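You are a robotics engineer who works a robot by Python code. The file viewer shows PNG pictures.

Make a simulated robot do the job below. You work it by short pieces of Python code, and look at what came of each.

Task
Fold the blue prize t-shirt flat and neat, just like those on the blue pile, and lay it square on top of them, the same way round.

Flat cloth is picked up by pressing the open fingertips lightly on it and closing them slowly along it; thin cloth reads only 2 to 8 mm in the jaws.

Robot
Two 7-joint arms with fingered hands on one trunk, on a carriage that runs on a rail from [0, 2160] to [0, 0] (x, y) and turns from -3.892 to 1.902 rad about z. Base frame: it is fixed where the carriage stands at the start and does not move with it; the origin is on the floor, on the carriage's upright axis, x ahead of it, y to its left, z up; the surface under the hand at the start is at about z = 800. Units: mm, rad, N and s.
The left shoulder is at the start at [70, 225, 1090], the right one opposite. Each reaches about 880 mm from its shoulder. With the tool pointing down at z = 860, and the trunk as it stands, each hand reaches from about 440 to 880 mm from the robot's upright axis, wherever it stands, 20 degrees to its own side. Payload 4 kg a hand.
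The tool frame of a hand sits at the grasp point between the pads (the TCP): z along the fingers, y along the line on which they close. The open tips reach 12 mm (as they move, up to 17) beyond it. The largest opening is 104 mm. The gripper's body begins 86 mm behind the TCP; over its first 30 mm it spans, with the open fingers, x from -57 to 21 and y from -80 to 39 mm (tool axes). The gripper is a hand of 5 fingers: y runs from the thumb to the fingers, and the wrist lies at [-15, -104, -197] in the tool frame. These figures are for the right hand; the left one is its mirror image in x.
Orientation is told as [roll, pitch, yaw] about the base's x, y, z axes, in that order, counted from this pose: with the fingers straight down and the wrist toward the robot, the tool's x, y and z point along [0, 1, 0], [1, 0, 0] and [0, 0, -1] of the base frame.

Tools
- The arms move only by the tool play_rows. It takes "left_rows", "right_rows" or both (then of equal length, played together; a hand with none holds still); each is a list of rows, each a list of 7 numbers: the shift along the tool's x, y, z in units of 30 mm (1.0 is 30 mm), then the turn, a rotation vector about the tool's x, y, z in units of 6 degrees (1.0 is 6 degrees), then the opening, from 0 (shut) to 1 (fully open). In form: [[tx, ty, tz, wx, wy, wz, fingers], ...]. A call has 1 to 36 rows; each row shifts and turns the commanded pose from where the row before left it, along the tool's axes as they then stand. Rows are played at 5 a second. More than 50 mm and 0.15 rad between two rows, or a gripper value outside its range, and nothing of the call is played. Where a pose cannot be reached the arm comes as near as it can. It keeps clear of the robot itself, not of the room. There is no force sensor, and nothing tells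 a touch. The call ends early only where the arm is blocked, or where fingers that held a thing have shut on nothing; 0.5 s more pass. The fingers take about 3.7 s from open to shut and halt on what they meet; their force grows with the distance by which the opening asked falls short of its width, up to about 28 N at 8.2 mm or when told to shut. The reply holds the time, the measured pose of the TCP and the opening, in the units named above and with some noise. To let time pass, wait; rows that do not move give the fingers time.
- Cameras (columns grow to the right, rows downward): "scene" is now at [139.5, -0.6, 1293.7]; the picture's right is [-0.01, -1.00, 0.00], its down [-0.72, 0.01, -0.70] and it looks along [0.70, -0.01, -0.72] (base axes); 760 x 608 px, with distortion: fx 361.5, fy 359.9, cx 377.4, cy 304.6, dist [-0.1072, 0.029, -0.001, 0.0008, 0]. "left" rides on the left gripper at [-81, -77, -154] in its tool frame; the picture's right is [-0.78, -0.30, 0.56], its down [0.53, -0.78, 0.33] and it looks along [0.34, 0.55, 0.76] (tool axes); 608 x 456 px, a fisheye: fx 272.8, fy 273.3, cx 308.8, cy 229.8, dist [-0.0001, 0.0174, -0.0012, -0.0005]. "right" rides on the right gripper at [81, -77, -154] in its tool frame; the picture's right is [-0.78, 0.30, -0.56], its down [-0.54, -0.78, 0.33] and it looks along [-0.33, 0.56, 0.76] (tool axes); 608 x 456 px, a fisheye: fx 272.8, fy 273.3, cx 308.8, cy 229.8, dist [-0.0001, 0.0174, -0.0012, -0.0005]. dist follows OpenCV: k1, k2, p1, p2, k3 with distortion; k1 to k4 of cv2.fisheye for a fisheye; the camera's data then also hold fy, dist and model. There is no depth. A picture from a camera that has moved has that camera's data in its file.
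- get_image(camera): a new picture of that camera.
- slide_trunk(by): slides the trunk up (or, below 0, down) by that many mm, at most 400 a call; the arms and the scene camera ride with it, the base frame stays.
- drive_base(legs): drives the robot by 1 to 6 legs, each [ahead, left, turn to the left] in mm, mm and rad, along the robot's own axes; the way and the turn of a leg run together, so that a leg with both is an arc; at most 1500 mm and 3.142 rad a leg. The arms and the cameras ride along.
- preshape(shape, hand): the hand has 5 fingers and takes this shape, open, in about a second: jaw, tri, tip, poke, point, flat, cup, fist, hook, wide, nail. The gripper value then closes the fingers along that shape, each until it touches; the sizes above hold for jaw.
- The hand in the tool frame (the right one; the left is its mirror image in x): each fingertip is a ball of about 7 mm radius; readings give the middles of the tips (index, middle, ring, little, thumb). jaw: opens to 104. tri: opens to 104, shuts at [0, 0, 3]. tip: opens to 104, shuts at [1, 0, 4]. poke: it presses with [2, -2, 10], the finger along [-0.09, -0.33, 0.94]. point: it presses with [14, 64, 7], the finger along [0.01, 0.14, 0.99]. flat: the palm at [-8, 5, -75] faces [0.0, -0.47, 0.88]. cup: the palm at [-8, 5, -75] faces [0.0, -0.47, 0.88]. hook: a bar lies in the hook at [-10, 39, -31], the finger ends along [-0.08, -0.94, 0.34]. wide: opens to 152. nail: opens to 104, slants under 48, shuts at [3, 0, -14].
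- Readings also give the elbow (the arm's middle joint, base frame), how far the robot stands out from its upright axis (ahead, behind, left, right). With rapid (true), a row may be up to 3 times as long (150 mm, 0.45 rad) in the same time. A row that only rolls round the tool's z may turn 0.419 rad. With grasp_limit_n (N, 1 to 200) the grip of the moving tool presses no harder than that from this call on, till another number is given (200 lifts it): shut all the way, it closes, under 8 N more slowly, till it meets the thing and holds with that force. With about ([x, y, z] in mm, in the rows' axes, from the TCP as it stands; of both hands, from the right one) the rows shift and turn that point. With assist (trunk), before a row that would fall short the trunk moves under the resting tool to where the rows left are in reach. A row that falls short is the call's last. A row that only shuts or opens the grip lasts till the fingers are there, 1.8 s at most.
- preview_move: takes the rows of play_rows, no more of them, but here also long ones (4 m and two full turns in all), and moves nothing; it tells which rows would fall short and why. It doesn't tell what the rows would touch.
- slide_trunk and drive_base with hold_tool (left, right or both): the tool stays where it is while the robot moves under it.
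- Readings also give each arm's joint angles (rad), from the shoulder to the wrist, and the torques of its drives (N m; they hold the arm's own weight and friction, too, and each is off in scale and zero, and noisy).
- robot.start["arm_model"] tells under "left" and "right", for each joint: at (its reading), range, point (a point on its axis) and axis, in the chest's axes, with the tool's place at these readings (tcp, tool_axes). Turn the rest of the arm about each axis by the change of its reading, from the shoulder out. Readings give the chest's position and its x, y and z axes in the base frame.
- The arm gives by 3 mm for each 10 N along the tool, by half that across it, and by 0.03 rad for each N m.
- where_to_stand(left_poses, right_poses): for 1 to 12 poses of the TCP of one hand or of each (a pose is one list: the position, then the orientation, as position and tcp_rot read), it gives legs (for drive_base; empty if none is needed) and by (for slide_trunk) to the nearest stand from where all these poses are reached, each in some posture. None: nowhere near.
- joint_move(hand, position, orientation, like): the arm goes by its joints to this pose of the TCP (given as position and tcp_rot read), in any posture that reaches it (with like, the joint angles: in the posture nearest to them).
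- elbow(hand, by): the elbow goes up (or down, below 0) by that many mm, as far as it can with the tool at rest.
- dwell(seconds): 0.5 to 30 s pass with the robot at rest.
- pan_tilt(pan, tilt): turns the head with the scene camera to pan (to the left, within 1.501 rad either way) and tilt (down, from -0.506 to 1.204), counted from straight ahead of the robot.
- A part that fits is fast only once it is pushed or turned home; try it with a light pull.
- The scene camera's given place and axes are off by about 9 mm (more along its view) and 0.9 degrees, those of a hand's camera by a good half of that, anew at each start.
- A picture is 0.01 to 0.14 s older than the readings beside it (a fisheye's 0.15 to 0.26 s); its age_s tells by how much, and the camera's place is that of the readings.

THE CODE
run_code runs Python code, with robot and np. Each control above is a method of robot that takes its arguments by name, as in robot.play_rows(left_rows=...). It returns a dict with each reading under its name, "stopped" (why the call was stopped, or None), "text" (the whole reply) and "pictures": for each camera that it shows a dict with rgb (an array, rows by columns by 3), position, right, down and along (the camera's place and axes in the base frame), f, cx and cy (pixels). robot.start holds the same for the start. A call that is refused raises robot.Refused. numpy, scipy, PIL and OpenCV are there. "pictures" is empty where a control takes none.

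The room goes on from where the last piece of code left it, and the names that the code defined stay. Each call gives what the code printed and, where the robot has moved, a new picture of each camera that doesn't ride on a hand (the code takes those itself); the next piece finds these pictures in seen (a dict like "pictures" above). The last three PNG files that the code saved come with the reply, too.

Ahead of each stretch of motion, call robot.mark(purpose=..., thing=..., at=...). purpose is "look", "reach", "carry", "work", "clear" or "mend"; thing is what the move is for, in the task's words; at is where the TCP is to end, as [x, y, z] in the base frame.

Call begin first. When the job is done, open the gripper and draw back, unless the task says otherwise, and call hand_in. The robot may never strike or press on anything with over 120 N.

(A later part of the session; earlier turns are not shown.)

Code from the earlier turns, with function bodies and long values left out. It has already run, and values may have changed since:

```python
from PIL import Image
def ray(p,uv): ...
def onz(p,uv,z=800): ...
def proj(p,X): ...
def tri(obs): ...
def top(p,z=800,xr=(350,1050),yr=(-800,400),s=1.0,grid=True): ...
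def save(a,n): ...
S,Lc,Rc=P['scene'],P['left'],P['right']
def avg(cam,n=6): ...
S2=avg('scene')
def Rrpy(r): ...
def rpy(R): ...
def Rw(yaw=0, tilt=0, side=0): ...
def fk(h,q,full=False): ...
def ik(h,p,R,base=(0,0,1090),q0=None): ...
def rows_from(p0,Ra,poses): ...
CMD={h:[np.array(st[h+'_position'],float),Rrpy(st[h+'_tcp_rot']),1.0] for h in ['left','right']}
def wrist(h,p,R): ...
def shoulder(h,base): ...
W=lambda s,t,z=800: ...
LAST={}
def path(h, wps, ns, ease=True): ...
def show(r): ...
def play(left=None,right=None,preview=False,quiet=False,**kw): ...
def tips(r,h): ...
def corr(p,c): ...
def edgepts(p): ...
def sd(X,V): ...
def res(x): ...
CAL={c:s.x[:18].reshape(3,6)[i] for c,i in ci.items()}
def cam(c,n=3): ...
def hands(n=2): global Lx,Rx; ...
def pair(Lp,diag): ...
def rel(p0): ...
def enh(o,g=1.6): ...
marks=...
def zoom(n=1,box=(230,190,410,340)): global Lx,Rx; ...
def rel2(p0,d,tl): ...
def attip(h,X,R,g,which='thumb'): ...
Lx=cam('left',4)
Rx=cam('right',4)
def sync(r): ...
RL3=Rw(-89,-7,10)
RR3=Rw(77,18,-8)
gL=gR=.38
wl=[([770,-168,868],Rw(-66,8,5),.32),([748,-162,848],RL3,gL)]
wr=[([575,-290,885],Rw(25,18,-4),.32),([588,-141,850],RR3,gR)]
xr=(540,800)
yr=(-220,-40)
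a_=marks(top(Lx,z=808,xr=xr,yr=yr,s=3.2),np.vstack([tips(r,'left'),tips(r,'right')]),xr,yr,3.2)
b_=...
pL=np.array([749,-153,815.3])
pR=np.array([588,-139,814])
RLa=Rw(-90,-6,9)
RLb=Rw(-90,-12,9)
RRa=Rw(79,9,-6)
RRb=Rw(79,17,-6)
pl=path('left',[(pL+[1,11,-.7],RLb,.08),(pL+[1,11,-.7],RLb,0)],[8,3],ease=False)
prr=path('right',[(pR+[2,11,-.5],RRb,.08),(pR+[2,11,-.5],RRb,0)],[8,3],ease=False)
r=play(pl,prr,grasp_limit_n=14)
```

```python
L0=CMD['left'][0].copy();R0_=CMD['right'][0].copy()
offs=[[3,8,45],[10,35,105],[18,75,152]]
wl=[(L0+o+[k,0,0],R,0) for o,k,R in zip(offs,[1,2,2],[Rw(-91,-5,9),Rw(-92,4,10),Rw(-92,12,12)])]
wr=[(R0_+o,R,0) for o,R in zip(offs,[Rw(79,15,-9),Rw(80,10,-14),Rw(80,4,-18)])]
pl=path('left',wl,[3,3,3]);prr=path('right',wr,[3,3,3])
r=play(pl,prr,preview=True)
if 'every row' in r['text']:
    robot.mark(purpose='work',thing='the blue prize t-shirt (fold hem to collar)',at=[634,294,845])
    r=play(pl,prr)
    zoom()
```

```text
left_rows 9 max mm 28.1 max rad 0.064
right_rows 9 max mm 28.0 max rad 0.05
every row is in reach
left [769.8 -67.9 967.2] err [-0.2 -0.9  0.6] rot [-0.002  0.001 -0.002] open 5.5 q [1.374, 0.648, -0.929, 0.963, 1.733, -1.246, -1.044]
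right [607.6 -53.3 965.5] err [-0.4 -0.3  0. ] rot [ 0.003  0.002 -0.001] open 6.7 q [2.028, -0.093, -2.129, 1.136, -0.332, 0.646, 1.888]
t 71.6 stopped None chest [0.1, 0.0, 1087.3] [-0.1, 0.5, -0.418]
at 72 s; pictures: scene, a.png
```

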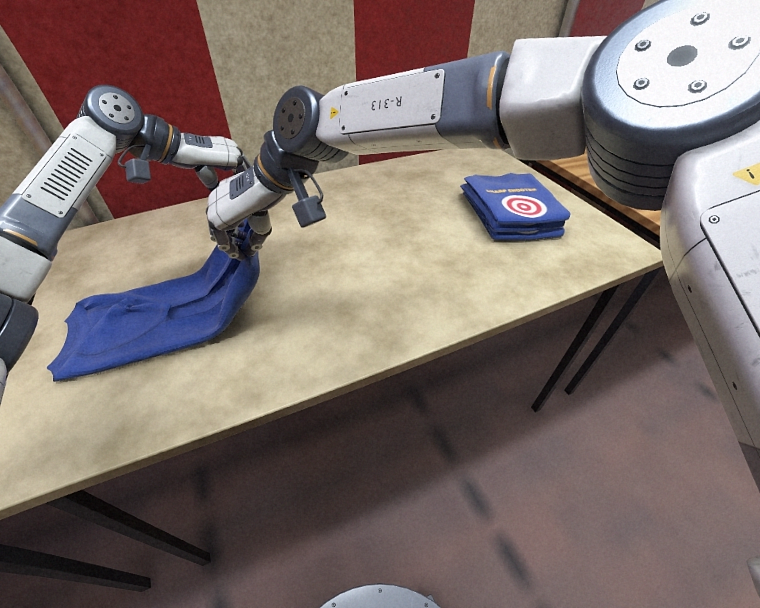

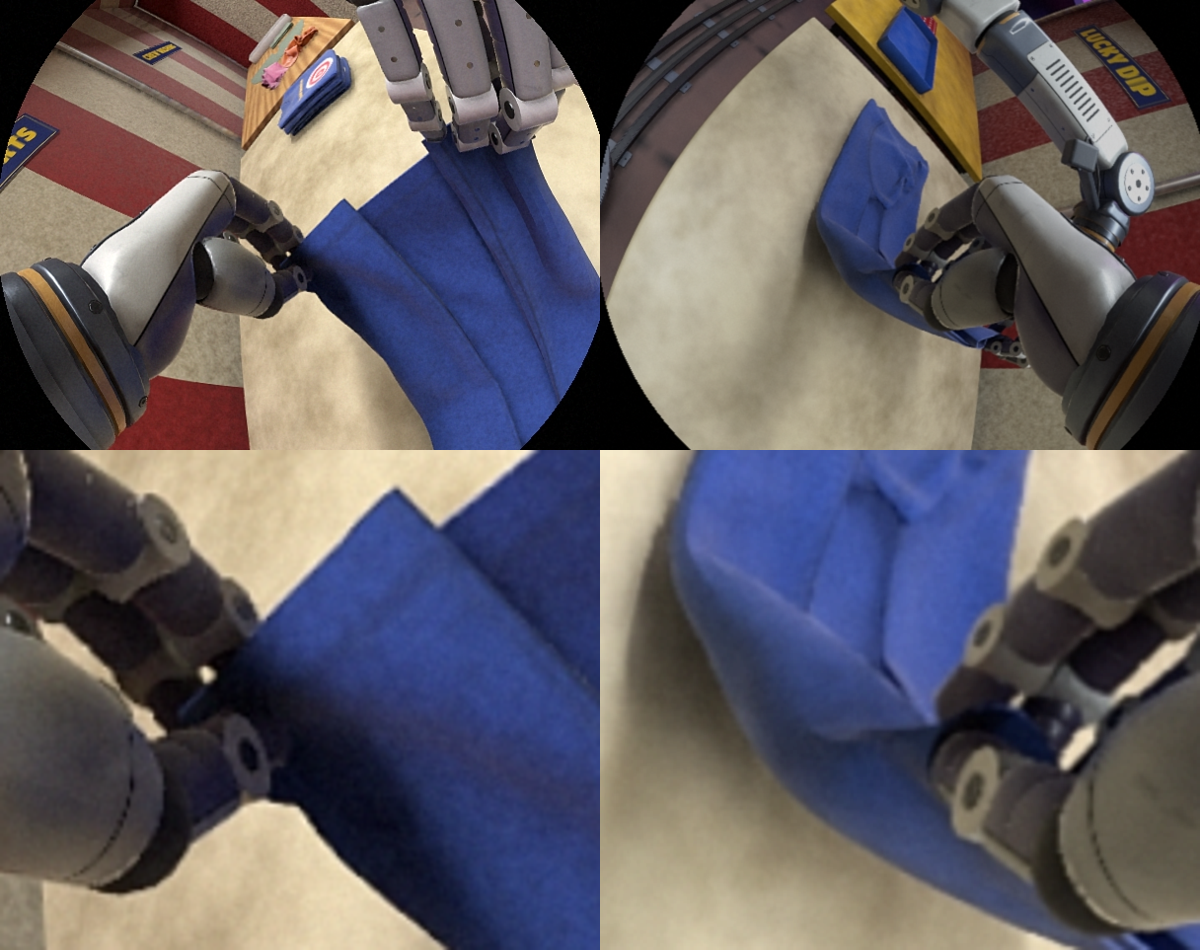

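```python
PS2=cam('scene',4);PL2=cam('left',3)
def drive_to(y,th=None,**kw):
    _,y0,t0=LAST['r']['robot x, y, heading'];d=y-y0
    r=robot.drive_base(legs=[[float(d*np.sin(t0)),float(d*np.cos(t0)),0. if th is None else float(th-t0)]],**kw);sync(r);return r
r=drive_to(280)
zoom();Sx=cam('scene',2)
save(top(Sx,z=808,xr=(400,900),yr=(-250,420),s=1.8),'c.png')
```

```text
left [769.9 208.9 966.9] err [0. 0. 0.] rot [0. 0. 0.] open 4.6 q [1.374, 0.649, -0.93, 0.969, 1.728, -1.246, -1.042]
right [608.1 222.9 965.2] err [0. 0. 0.] rot [0. 0. 0.] open 6.7 q [2.026, -0.091, -2.129, 1.136, -0.33, 0.646, 1.887]
t 74.2 stopped None chest [0.3, 276.0, 1087.4] [2.2, 278.7, -0.416]
at 75 s; pictures: scene, a.png, c.png
```

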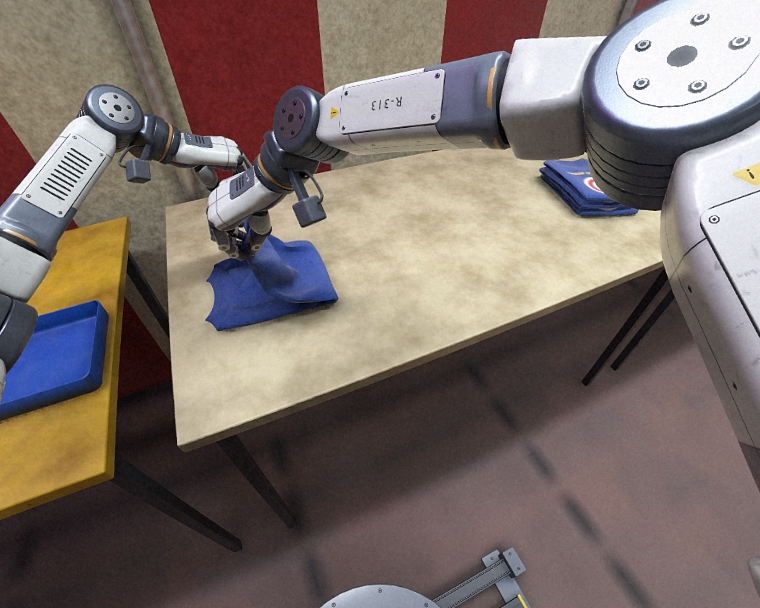

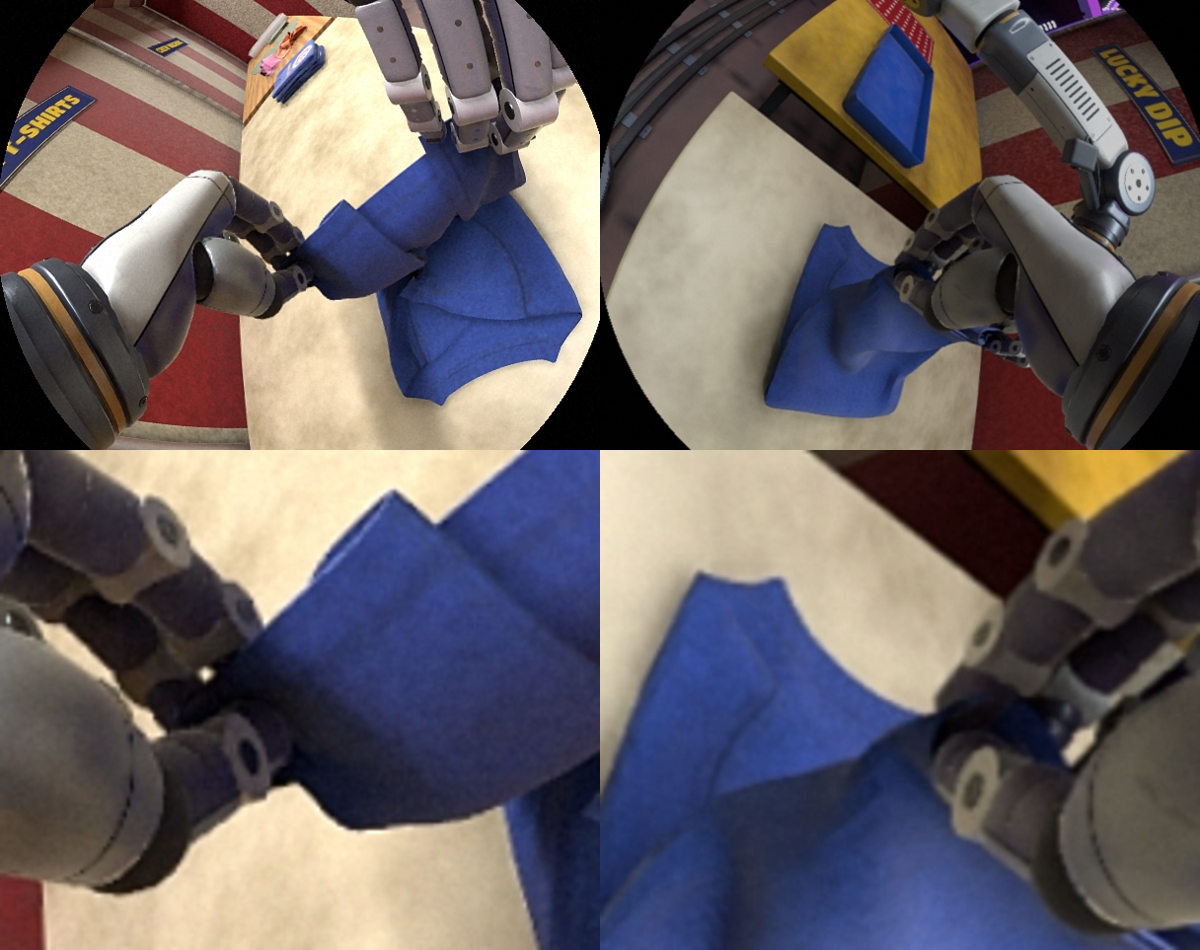

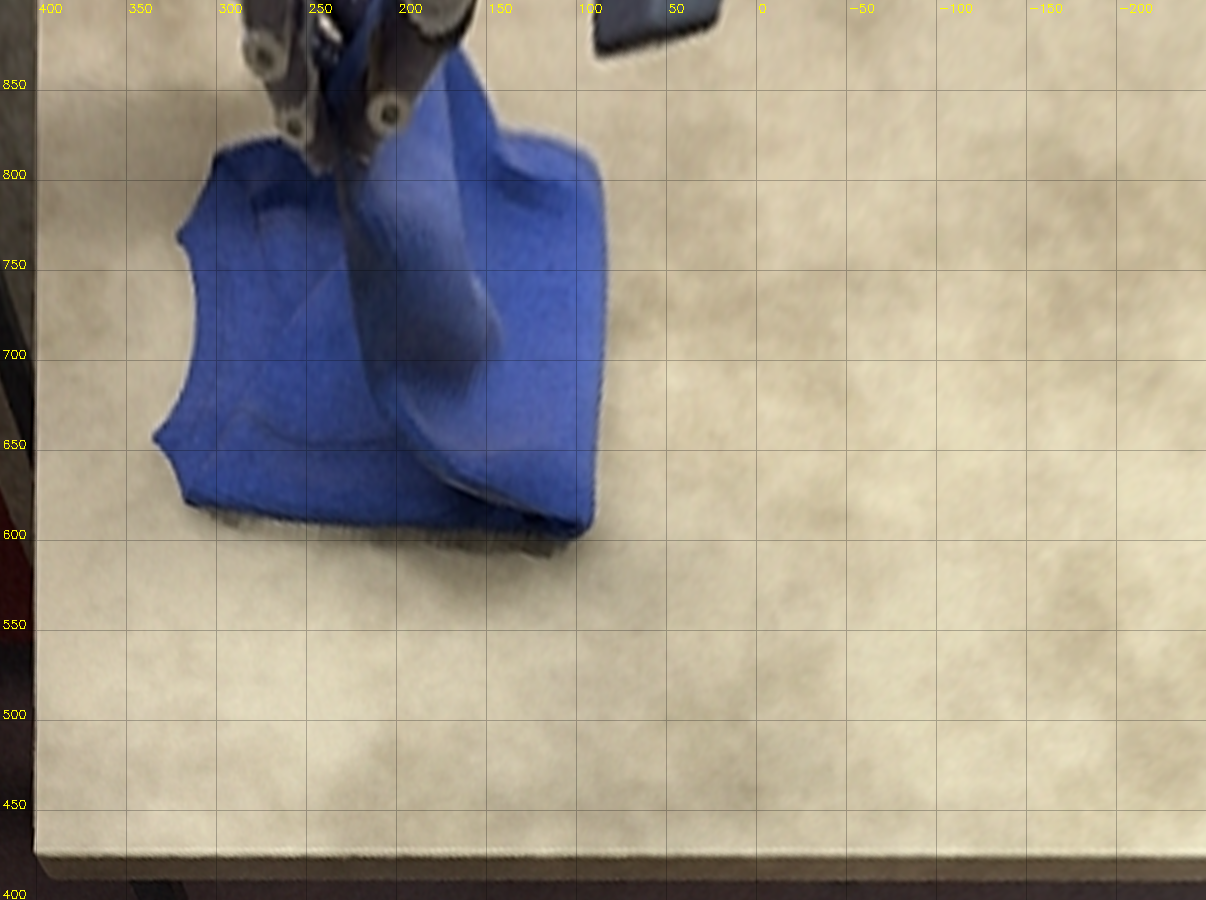

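```python
PS3=cam('scene',3)
def cen(y,z,dx=0): return np.array([669.5+0.103*(y+159)+dx,y,z])
ho=np.array([80.7,-7.5,0])
W3=[(cen(150,1005,-9),Rw(-86,14,18),Rw(80,4,-18)),(cen(95,1023,-3),Rw(-80,16,24),Rw(80,4,-18)),(cen(60,1018),Rw(-78,18,26),Rw(80,4,-18)),
    (cen(110,1012),Rw(-82,18,22),Rw(80,2,-19)),(cen(170,975),Rw(-88,22,16),Rw(80,-3,-21)),(cen(228,915),Rw(-91,28,13),Rw(80,-9,-23)),(cen(263,864),Rw(-92,34,12),Rw(81,-15,-24)),(cen(280,846),Rw(-92,38,12),Rw(82,-18,-24))]
ns=[3,2,2,2,2,3,2,2]
pl=path('left',[(c+ho,a_,0) for c,a_,b_ in W3],ns);prr=path('right',[(c-ho,b_,0) for c,a_,b_ in W3],ns)
r=play(pl,prr,preview=True)
```

```text
left_rows 18 max mm 38.6 max rad 0.101
right_rows 18 max mm 38.6 max rad 0.059
right hand would fall short: row 17 (row 17: the arm would meet the robot's body; short by 11.0 mm and 0.017 rad; no clear posture reaches the last pose from here; it does with the tool turned by [0.14, -0.175, 0.122] rad about the base axes; with assist the robot looks for a place from which the rows are in reach)
at 75 s; pictures: scene
```

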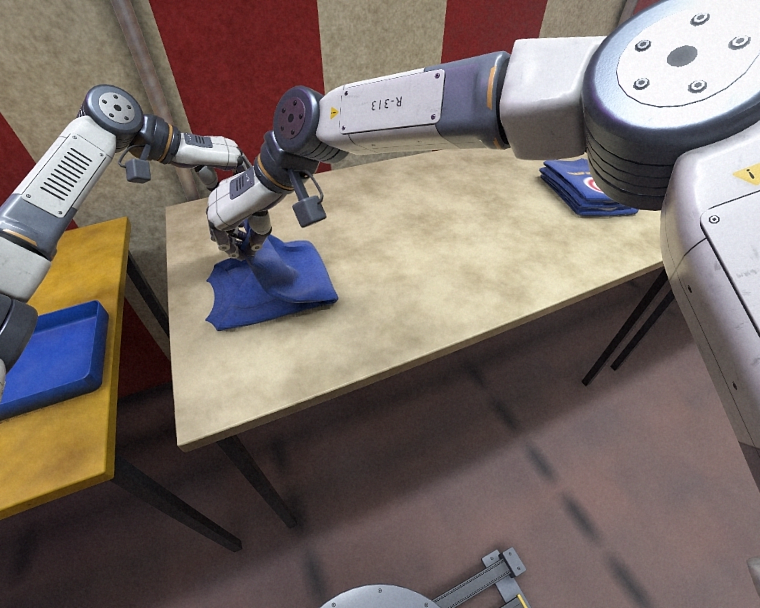

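```python
for tl,sd_,yw in [(-10,-28,80),(-6,-28,78),(-2,-28,76)]:
    W4=W3[:4]+[(W3[4][0],W3[4][1],Rw(80,0,-21)),(W3[5][0],W3[5][1],Rw(79,tl*.5,-24)),(W3[6][0],W3[6][1],Rw(yw,tl*.85,sd_+1)),(W3[7][0],W3[7][1],Rw(yw,tl,sd_))]
    pl=path('left',[(c+ho,a_,0) for c,a_,b_ in W4],ns);prr=path('right',[(c-ho,b_,0) for c,a_,b_ in W4],ns)
    r=play(pl,prr,preview=True)
    if 'every row' in r['text']: print(tl);break
```

```text
left_rows 18 max mm 38.6 max rad 0.101
right_rows 18 max mm 38.6 max rad 0.046
every row is in reach
-10
at 75 s; pictures: scene
```

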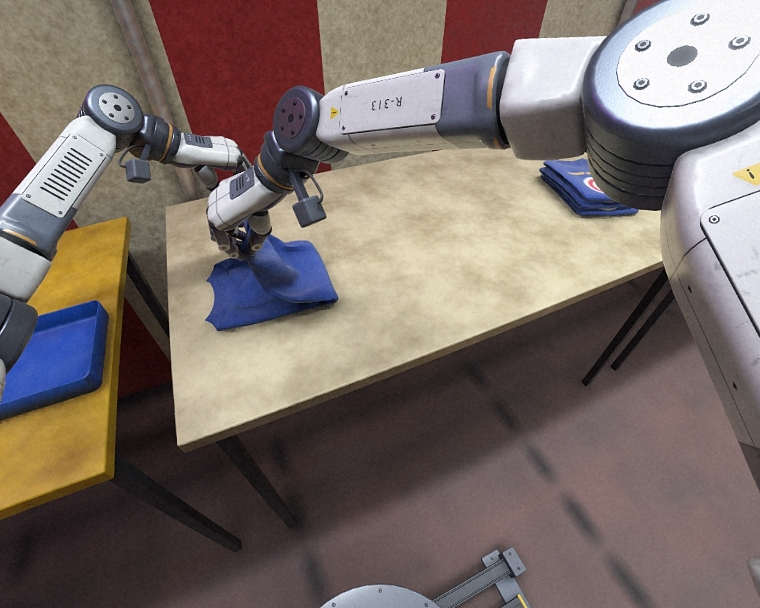

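```python
robot.mark(purpose='mend',thing='the blue prize t-shirt (fold rolled too far)',at=[float(v) for v in prr[6][0]])
play(pl[:7],prr[:7],quiet=True)
robot.mark(purpose='work',thing='the blue prize t-shirt (fold hem to collar)',at=[float(v) for v in prr[-1][0]])
r=play(pl[7:],prr[7:])
zoom();Sx=cam('scene',2)
save(top(Sx,z=812,xr=(500,900),yr=(0,420),s=2.4),'c.png')
```

```text
left [796.  274.2 846.2] err [0.6 1.7 0.2] rot [ 0.001 -0.004  0.002] open 4.6 q [1.016, 0.639, -0.579, 0.653, 2.126, -1.229, -1.663]
right [634.2 289.  845.8] err [ 0.2  1.5 -0.2] rot [-0.001 -0.    -0.   ] open 6.7 q [1.698, -0.312, -1.948, 0.963, -1.283, 0.665, 2.36]
t 80.2 stopped None chest [0.4, 278.2, 1086.3] [-0.9, 278.2, -0.422]
at 80 s; pictures: scene, a.png, c.png
```

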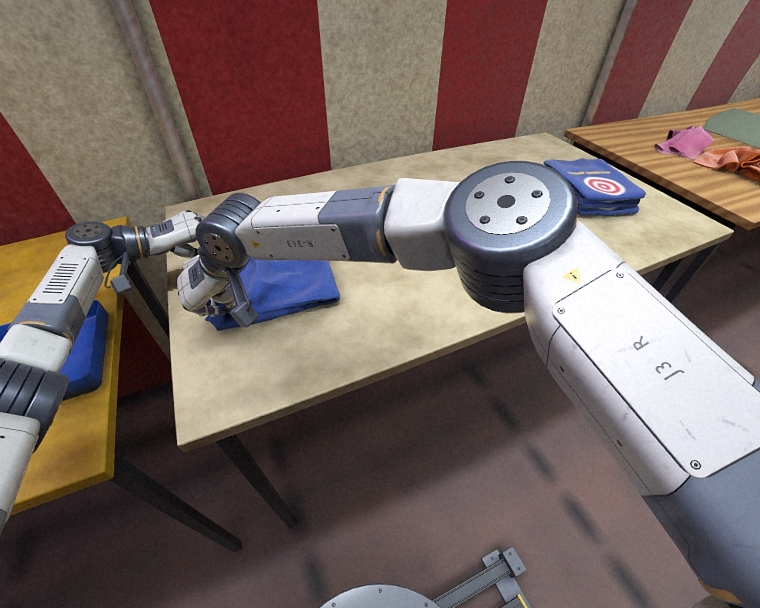

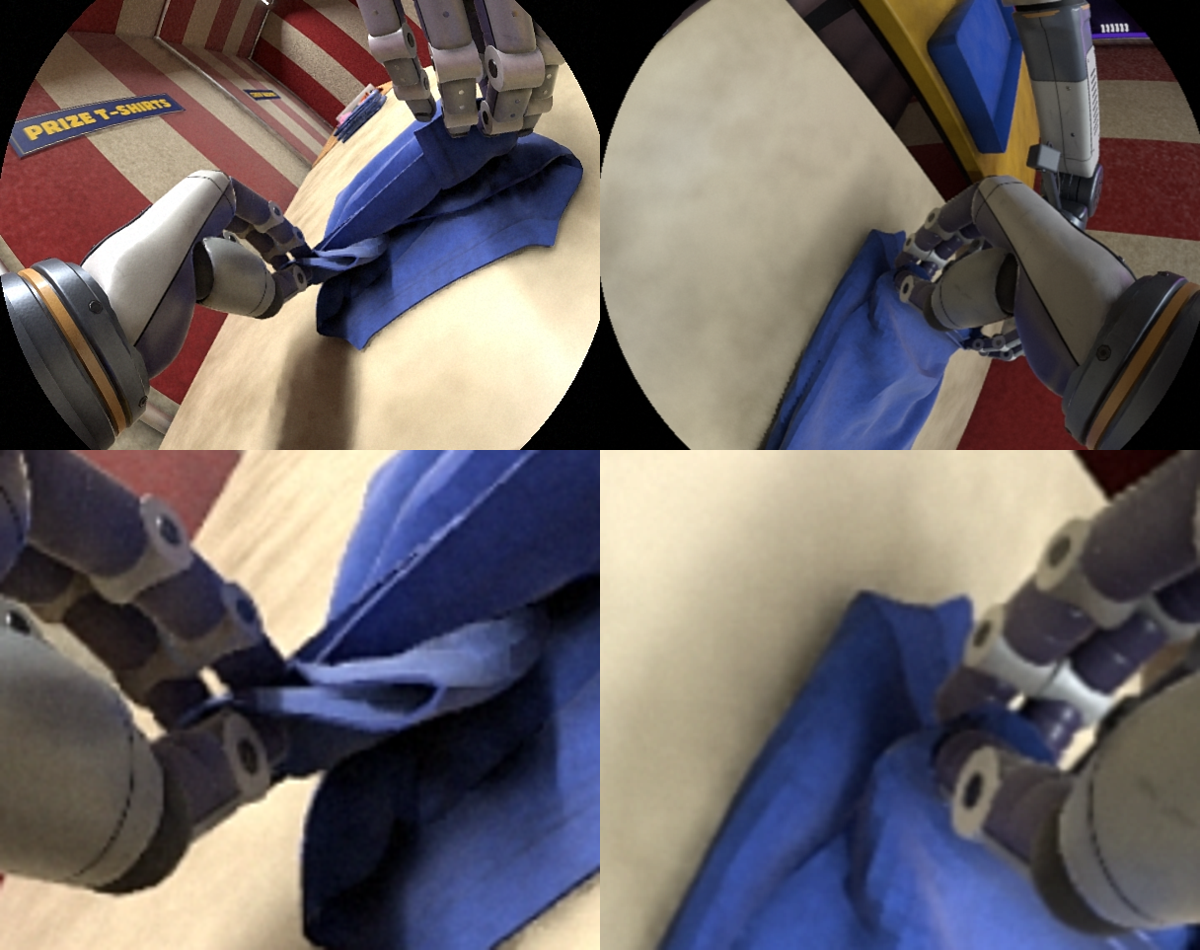

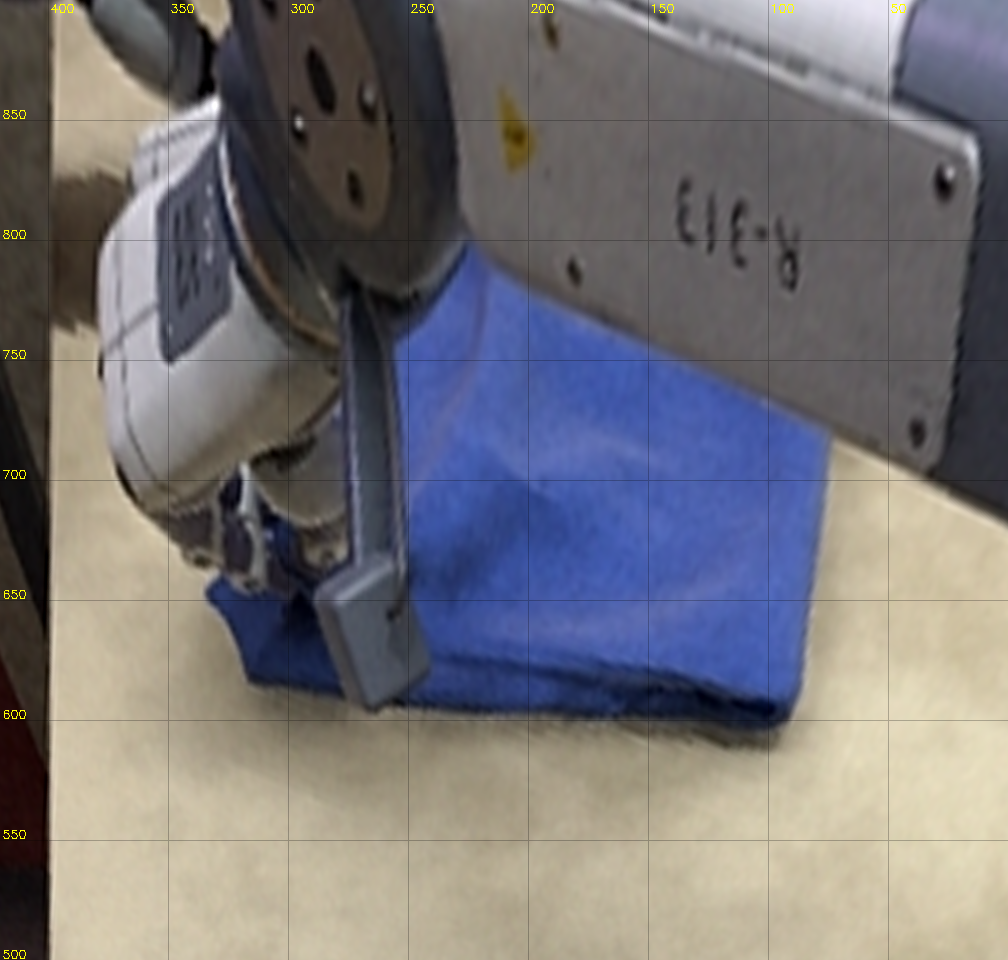

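```python
L0=CMD['left'][0].copy();R0_=CMD['right'][0].copy();RL_=CMD['left'][1];RR_=CMD['right'][1]
s6=np.array([.103,.995,0])
wl=[(L0+10*s6+[1,0,-8],RL_,0),(L0+22*s6+[1,0,-2],RL_,.2),(L0+48*s6+[0,0,8],RL_,.25),(L0+52*s6+[-15,0,60],Rw(-88,34,12),.25)]
wr=[(R0_+10*s6+[-2,0,-10],Rw(80,-9,-28),0),(R0_+19*s6+[-2,0,-6],Rw(79,-4,-28),.2),(R0_+40*s6+[-2,0,0],Rw(78,7,-28),.25),(R0_+42*s6+[-12,0,55],Rw(78,12,-28),.25)]
ns=[2,3,3,3]
pl=path('left',wl,ns,ease=False);prr=path('right',wr,ns,ease=False)
r=play(pl,prr,preview=True)
if 'every row' in r['text']:
    robot.mark(purpose='work',thing='the blue prize t-shirt (set the hem down)',at=[float(v) for v in prr[1][0]])
    play(pl[:2],prr[:2],quiet=True)
    robot.mark(purpose='clear',thing='the blue prize t-shirt',at=[float(v) for v in prr[-1][0]])
    r=play(pl[2:],prr[2:])
    zoom();Sx=cam('scene',2)
    save(np.hstack([top(Lx,z=818,xr=(550,880),yr=(40,360),s=1.9),top(Rx,z=818,xr=(550,880),yr=(40,360),s=1.9)]),'c.png')
```

```text
left_rows 11 max mm 24.1 max rad 0.033
right_rows 11 max mm 25.7 max rad 0.064
every row is in reach
left [786.2 326.4 905.7] err [ 0.4  2.2 -0.3] rot [ 0.001 -0.005 -0.003] open 24.1 q [0.986, 0.846, -0.607, 0.949, 2.117, -1.155, -1.435]
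right [626.6 331.  901.1] err [0.3 1.7 0.1] rot [-0.004 -0.001 -0.001] open 26.4 q [1.52, -0.154, -1.599, 1.164, -1.623, 0.565, 2.566]
t 83.4 stopped None chest [0.4, 278.6, 1087.3] [-0.9, 278.1, -0.422]
at 83 s; pictures: scene, a.png, c.png
```

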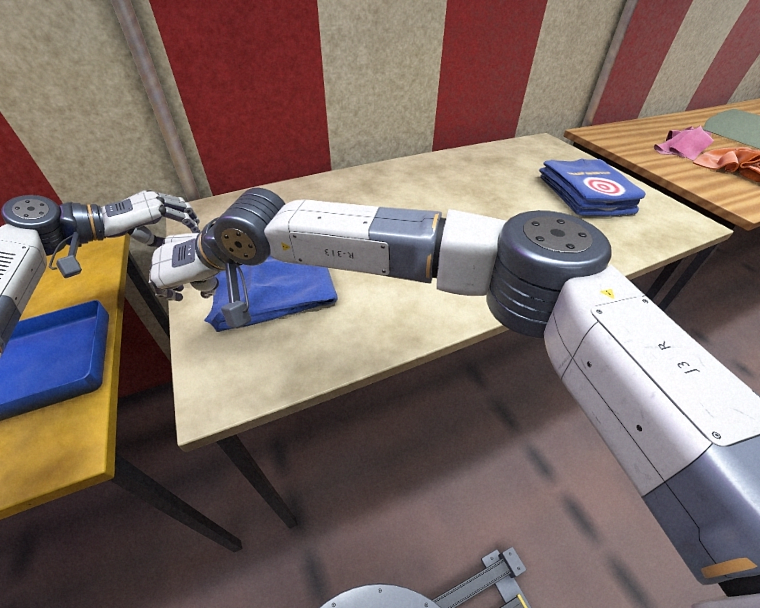

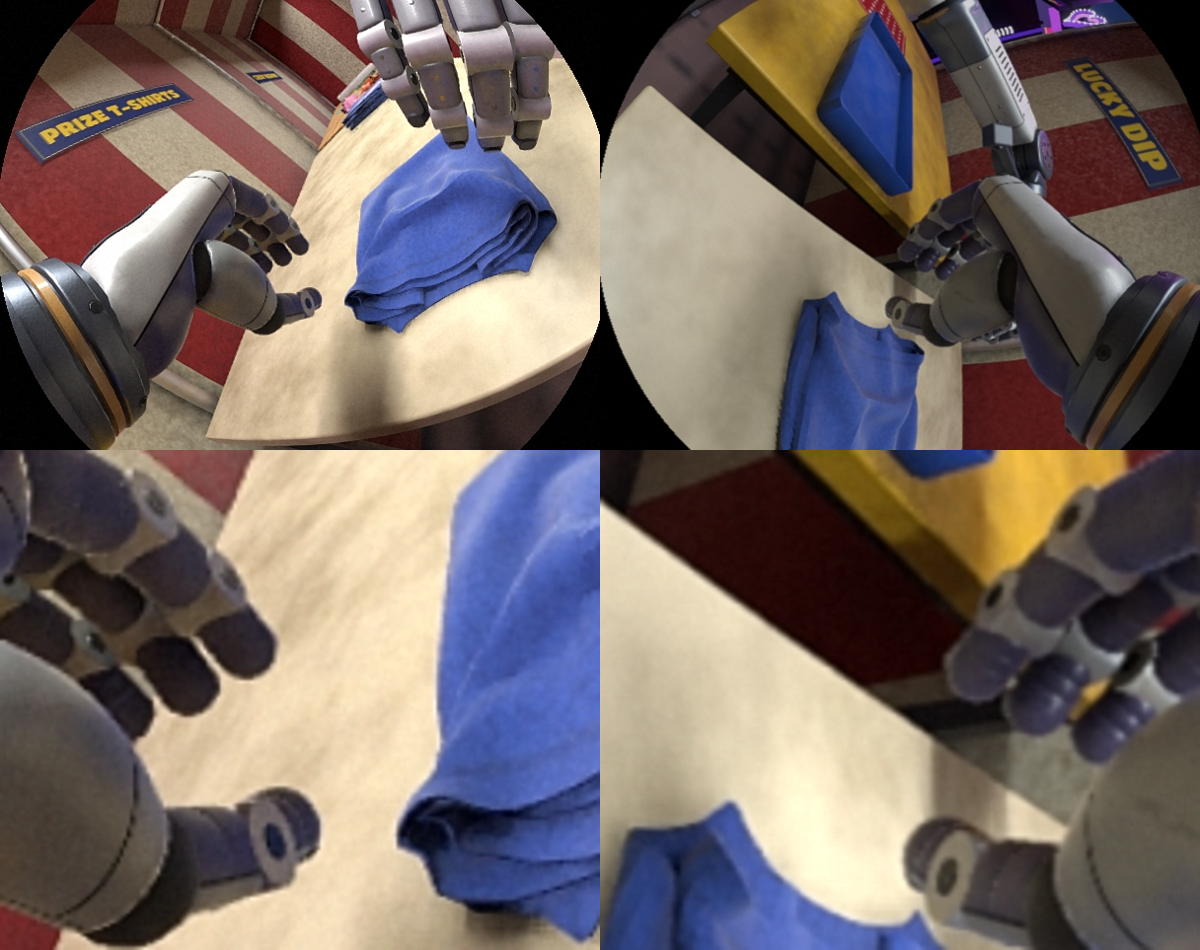

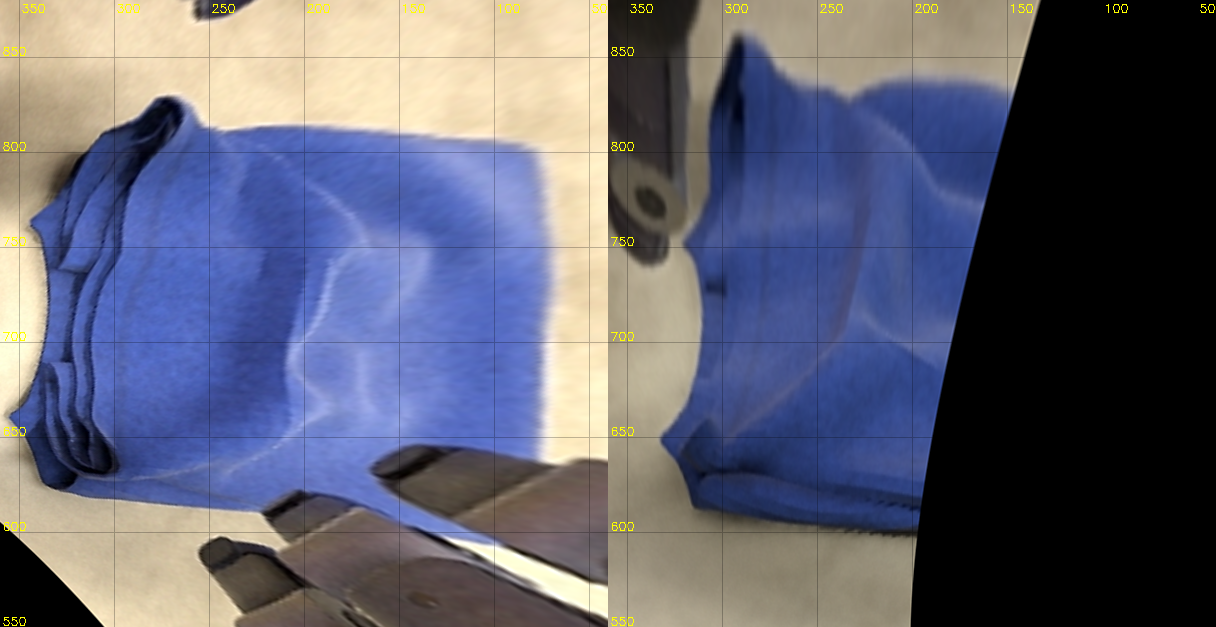

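```python
PS4=cam('scene',5)
PS0=corr(S2,CAL['scene']);PS00=corr(S,CAL['scene'])
def tcen(p,guess):
    # centre of the target: fit to the red rings in a rectified view
    o=top(p,z=guess[2],xr=(guess[0]-75,guess[0]+75),yr=(guess[1]-75,guess[1]+75),s=2,grid=False).astype(float)
    m=((o[...,0]>o[...,1]+45)&(o[...,0]>150)&(o[...,2]>70)&(o[...,2]>o[...,1]))
    ii,jj=np.nonzero(m);X=np.array([guess[0]+75-ii.mean()/2,guess[1]+75-jj.mean()/2,guess[2]]);return proj(p,X)[0],X
ob=[]
for p in [PS00,PS0,PS2,PS4,PL2]:
    uv,X=tcen(p,[690,-705,840]);print(p['position'].round(),X.round(1));ob.append((p,uv))
print(tri(ob))
xr=(560,920);yr=(-900,-540)
a_=np.hstack([top(PS2,z=845,xr=xr,yr=yr,s=1.7),top(PS4,z=845,xr=xr,yr=yr,s=1.7)]);b_=np.hstack([top(PL2,z=845,xr=xr,yr=yr,s=1.7),top(PS0,z=845,xr=xr,yr=yr,s=1.7)])
save(np.vstack([a_,b_]),'a.png')
```

```text
[ 147.    5. 1300.] [ 696.8 -708.7  840. ]
[ 129.  -66. 1315.] [ 693.9 -702.7  840. ]
[ 136.  -55. 1297.] [ 695.3 -704.2  840. ]
[ 137.  224. 1297.] [ 696.2 -715.7  840. ]
[ 661.   46. 1079.] [ 675.3 -736.1  840. ]
(array([ 674.48056729, -680.09147376,  857.32462143]), [1.0772064050587298, 0.71878536216151, 0.3219147615081594, 0.4386349669697713, 0.35325431115151623])
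at 83 s; pictures: a.png
```

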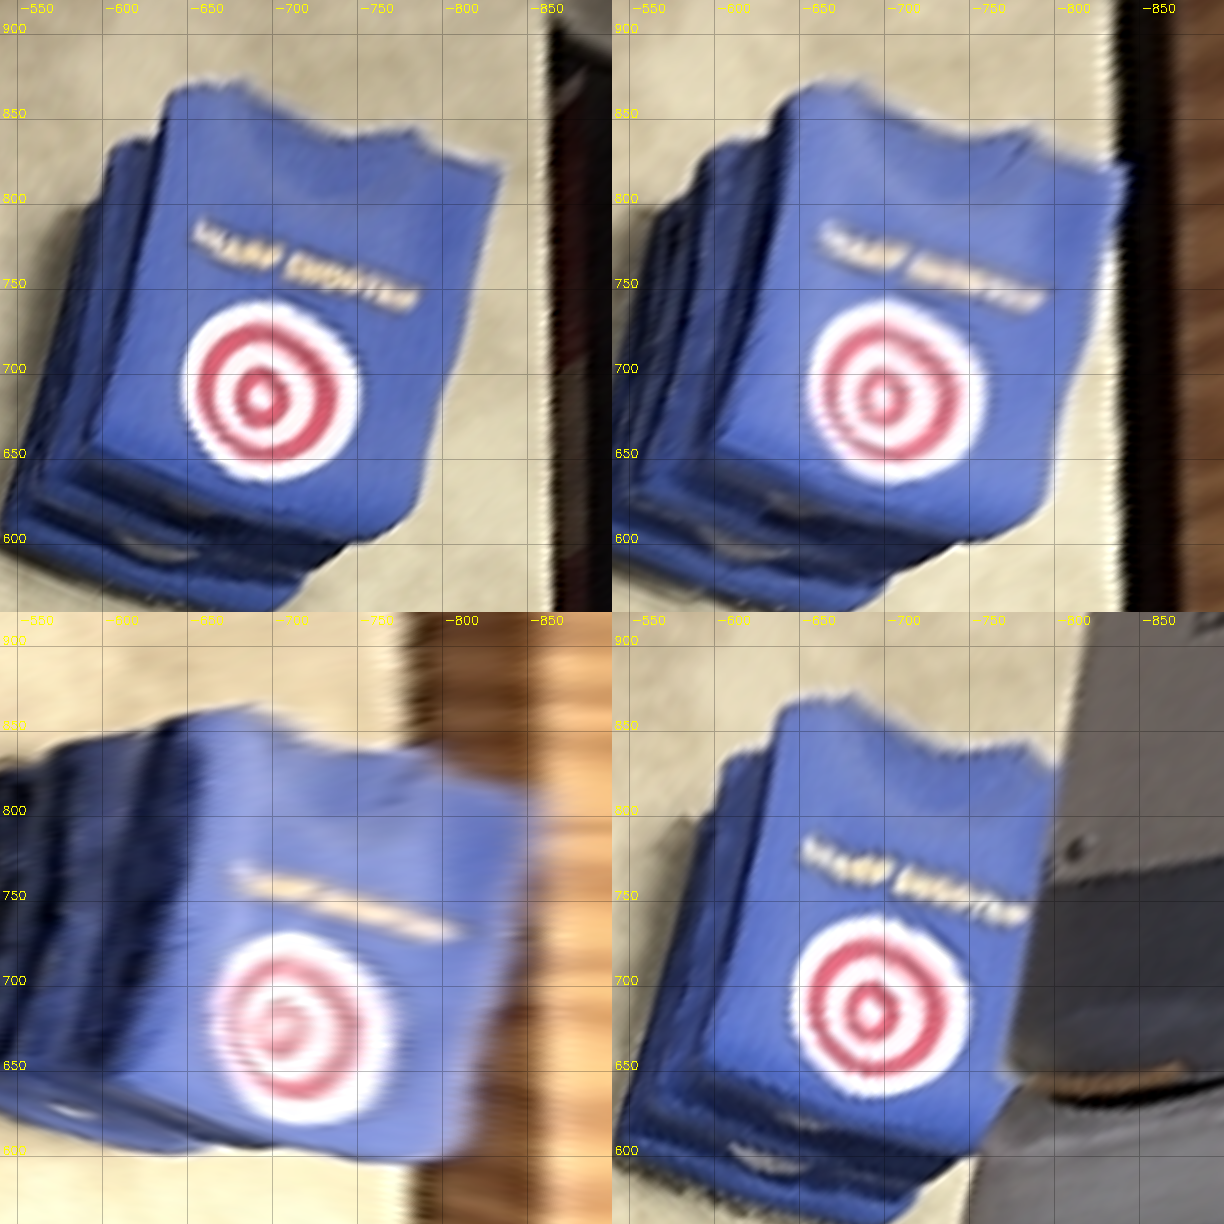

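```python
xr=(550,910);yr=(-880,-520)
a_=np.hstack([top(PS2,z=855,xr=xr,yr=yr,s=1.7),top(PS4,z=855,xr=xr,yr=yr,s=1.7)]);b_=np.hstack([top(PL2,z=855,xr=xr,yr=yr,s=1.7),top(PS2,z=805,xr=xr,yr=yr,s=1.7)])
save(np.vstack([a_,b_]),'a.png')
Image.fromarray(PL2['rgb']).crop((225,35,335,145)).resize((990,990),Image.BICUBIC).save('b.png')
```

```text
at 83 s; pictures: a.png, b.png
```

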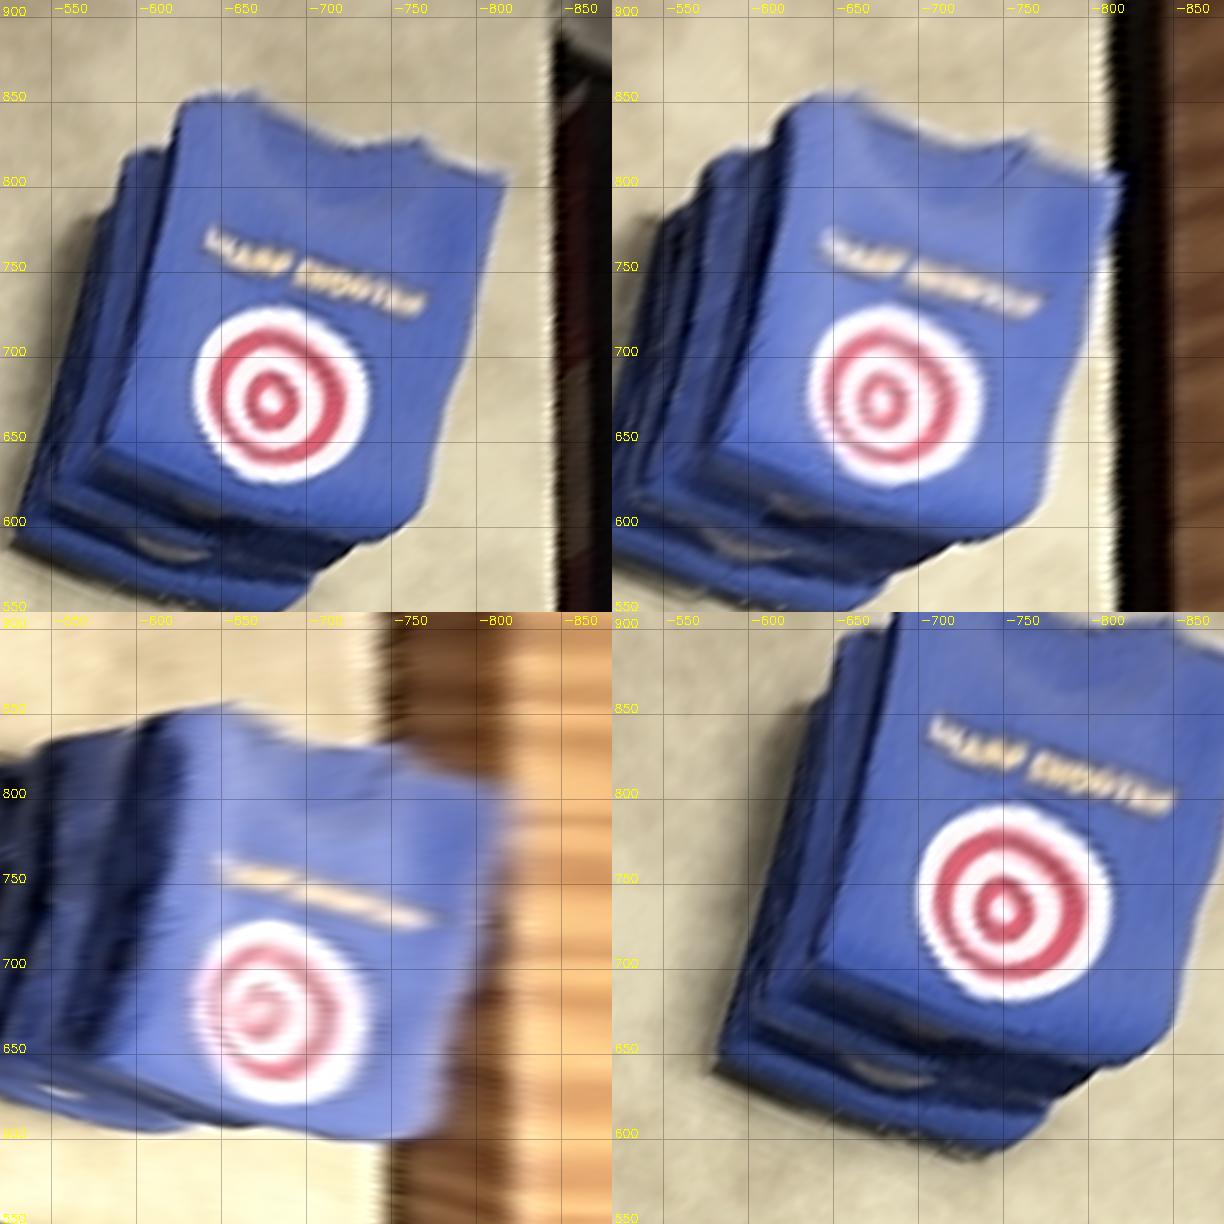

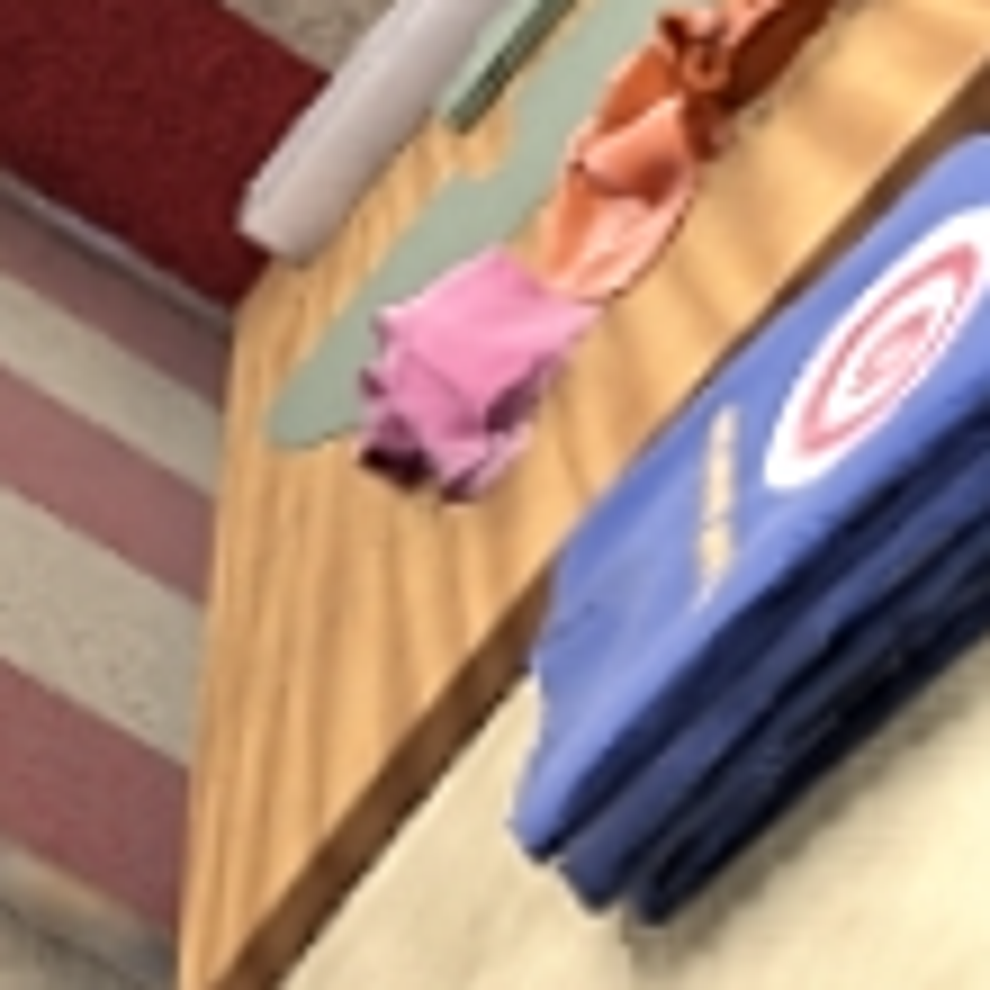

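```python
PC=np.array([723.5,-696,856.]);ua=np.radians(-13.7);U=np.array([np.cos(ua),np.sin(ua),0]);Vv=np.array([-np.sin(ua),np.cos(ua),0])
PW=lambda u,v,z: np.array([*(PC+u*U+v*Vv)[:2],z])
q=LAST['r']['right_joint angles'];b=(0,.45,1090)
for p,R in [([690,50,850],Rw(84,30)),([697,90,822],Rw(84,35)),([690,80,1000],Rw(90,0)),([690,-100,1100],Rw(115,-30)),([700,-400,1130],Rw(150,-65)),(PW(0,0,1130),Rw(166.3,-95)),(PW(75,0,1110),Rw(166.3,-105)),(PW(-10,0,990),Rw(166.3,-80)),(PW(-95,0,880),Rw(166.3,-55))]:
    q,e=ik('right',p,R,b,q);print(np.round(p),q.round(2),round(e,1),round(np.linalg.norm(wrist('right',p,R)-shoulder('right',b))))
robot.mark(purpose='reach',thing='the folded blue prize t-shirt (stand to reach the pile)',at=[697,70,820])
r=robot.drive_base(legs=[[-4,-290,0.872]],hold_tool='right');sync(r)
print(r['text'].split('\n')[-3:])
```

```text
[690  50 850] [ 0.98  0.98 -1.03  1.36 -0.85  0.79  1.95] 0.0 539
[697  90 822] [ 0.91  0.85 -0.98  1.25 -0.8   0.76  1.81] 0.0 559
[ 690   80 1000] [ 1.61  0.73 -1.28  1.16 -1.27  1.36  2.46] 0.0 574
[ 690 -100 1100] [ 1.93  0.77 -1.46  1.03 -1.4   1.98  1.93] 0.0 593
[ 700 -400 1130] [ 2.07  1.42 -1.47  1.53 -1.97  1.9   0.89] 0.0 504
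[ 724. -696. 1130.] [ 2.18  1.74 -1.46  0.97 -1.89  1.08 -0.22] 0.0 602
[ 796. -714. 1110.] [ 1.98  1.55 -1.61  0.59 -1.4   0.67 -0.5 ] 0.0 644
[ 714. -694.  990.] [ 1.83  1.78 -1.58  0.95 -1.63  1.   -0.19] 0.0 605
[ 631. -674.  880.] [ 1.73  1.84 -1.69  1.02 -1.58  1.27 -0.13] 0.0 596
left [468.8 632.2 905.9] err [0. 0. 0.] rot [0. 0. 0.] open 24.1 q [0.986, 0.845, -0.606, 0.949, 2.119, -1.157, -1.435]
right [625.8 330.6 901.2] err [0. 0. 0.] rot [0. 0. 0.] open 26.4 q [1.044, 0.148, -0.848, 1.428, -2.676, 1.148, 3.019]
t 90.9 stopped None chest [0.2, -0.3, 1087.2] [1.2, -3.4, 0.454]
['chest position: [0.2, -0.3, 1087.2]', 'chest axes: [[0.8999, 0.436, 0.0], [-0.436, 0.8999, 0.0002], [0.0001, -0.0001, 1.0]]', 'head pan, tilt: [-0.002, 0.801]']
at 91 s; pictures: scene
```

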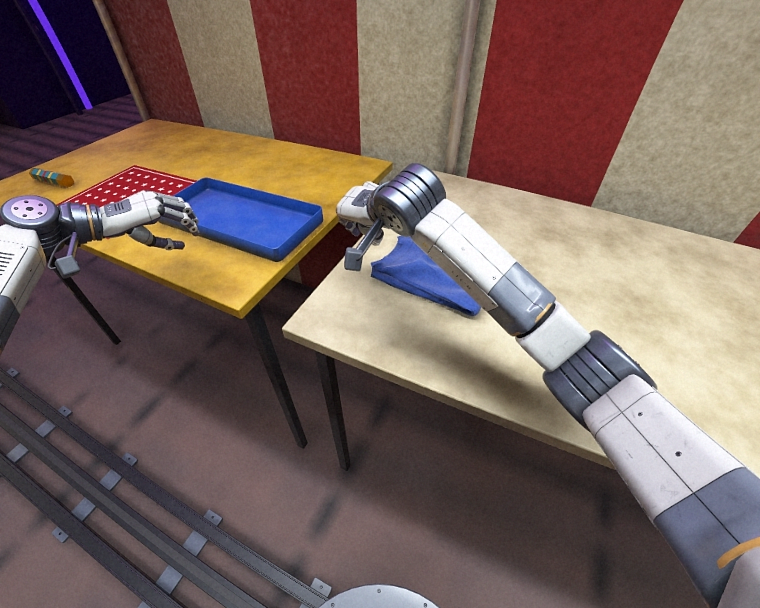

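```python
Rs=Rw(84,14,0)
prr=path('right',[([660,200,905],Rw(81,14,-14),.42),([692,92,872],Rs,.53)],[5,5])
r=play(None,prr,preview=True)
if 'every row' in r['text']:
    robot.mark(purpose='look',thing='the folded blue prize t-shirt and the blue pile',at=[626,331,901])
    robot.pan_tilt(pan=-0.72,tilt=0.72)
    robot.mark(purpose='reach',thing='the folded blue prize t-shirt (folded edge)',at=[692,98,820])
    r=play(None,prr)
    Rx=cam('right',3);Sx=cam('scene',3);Lx=cam('left',2)
    xr=(570,850);yr=(30,360)
    save(np.hstack([marks(np.clip(top(Rx,z=815,xr=xr,yr=yr,s=1.9)*1.3,0,255).astype(np.uint8),tips(r,'right'),xr,yr,1.9),marks(top(Sx,z=815,xr=xr,yr=yr,s=1.9),tips(r,'right'),xr,yr,1.9)]),'a.png')
    Image.fromarray(Rx['rgb']).resize((1216,912),Image.BICUBIC).save('b.png')
    print(tips(r,'right').round())
```

```text
right_rows 10 max mm 32.3 max rad 0.062
every row is in reach
left [468.7 632.3 905.9] err [-0.1  0.1  0. ] rot [0. 0. 0.] open 24.1 q [0.986, 0.845, -0.606, 0.948, 2.119, -1.155, -1.436]
right [691.1  92.7 872.8] err [-0.9  0.7  0.8] rot [-0.001 -0.003  0.001] open 54.2 q [0.895, 0.609, -0.471, 1.335, -1.728, 1.302, 2.421]
t 95.5 stopped None chest [0.1, -0.1, 1087.7] [1.2, -3.5, 0.456]
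[[689. 128. 877.]
 [706. 125. 878.]
 [722. 124. 881.]
 [738. 121. 894.]
 [688.  59. 862.]]
at 95 s; pictures: scene, a.png, b.png
```

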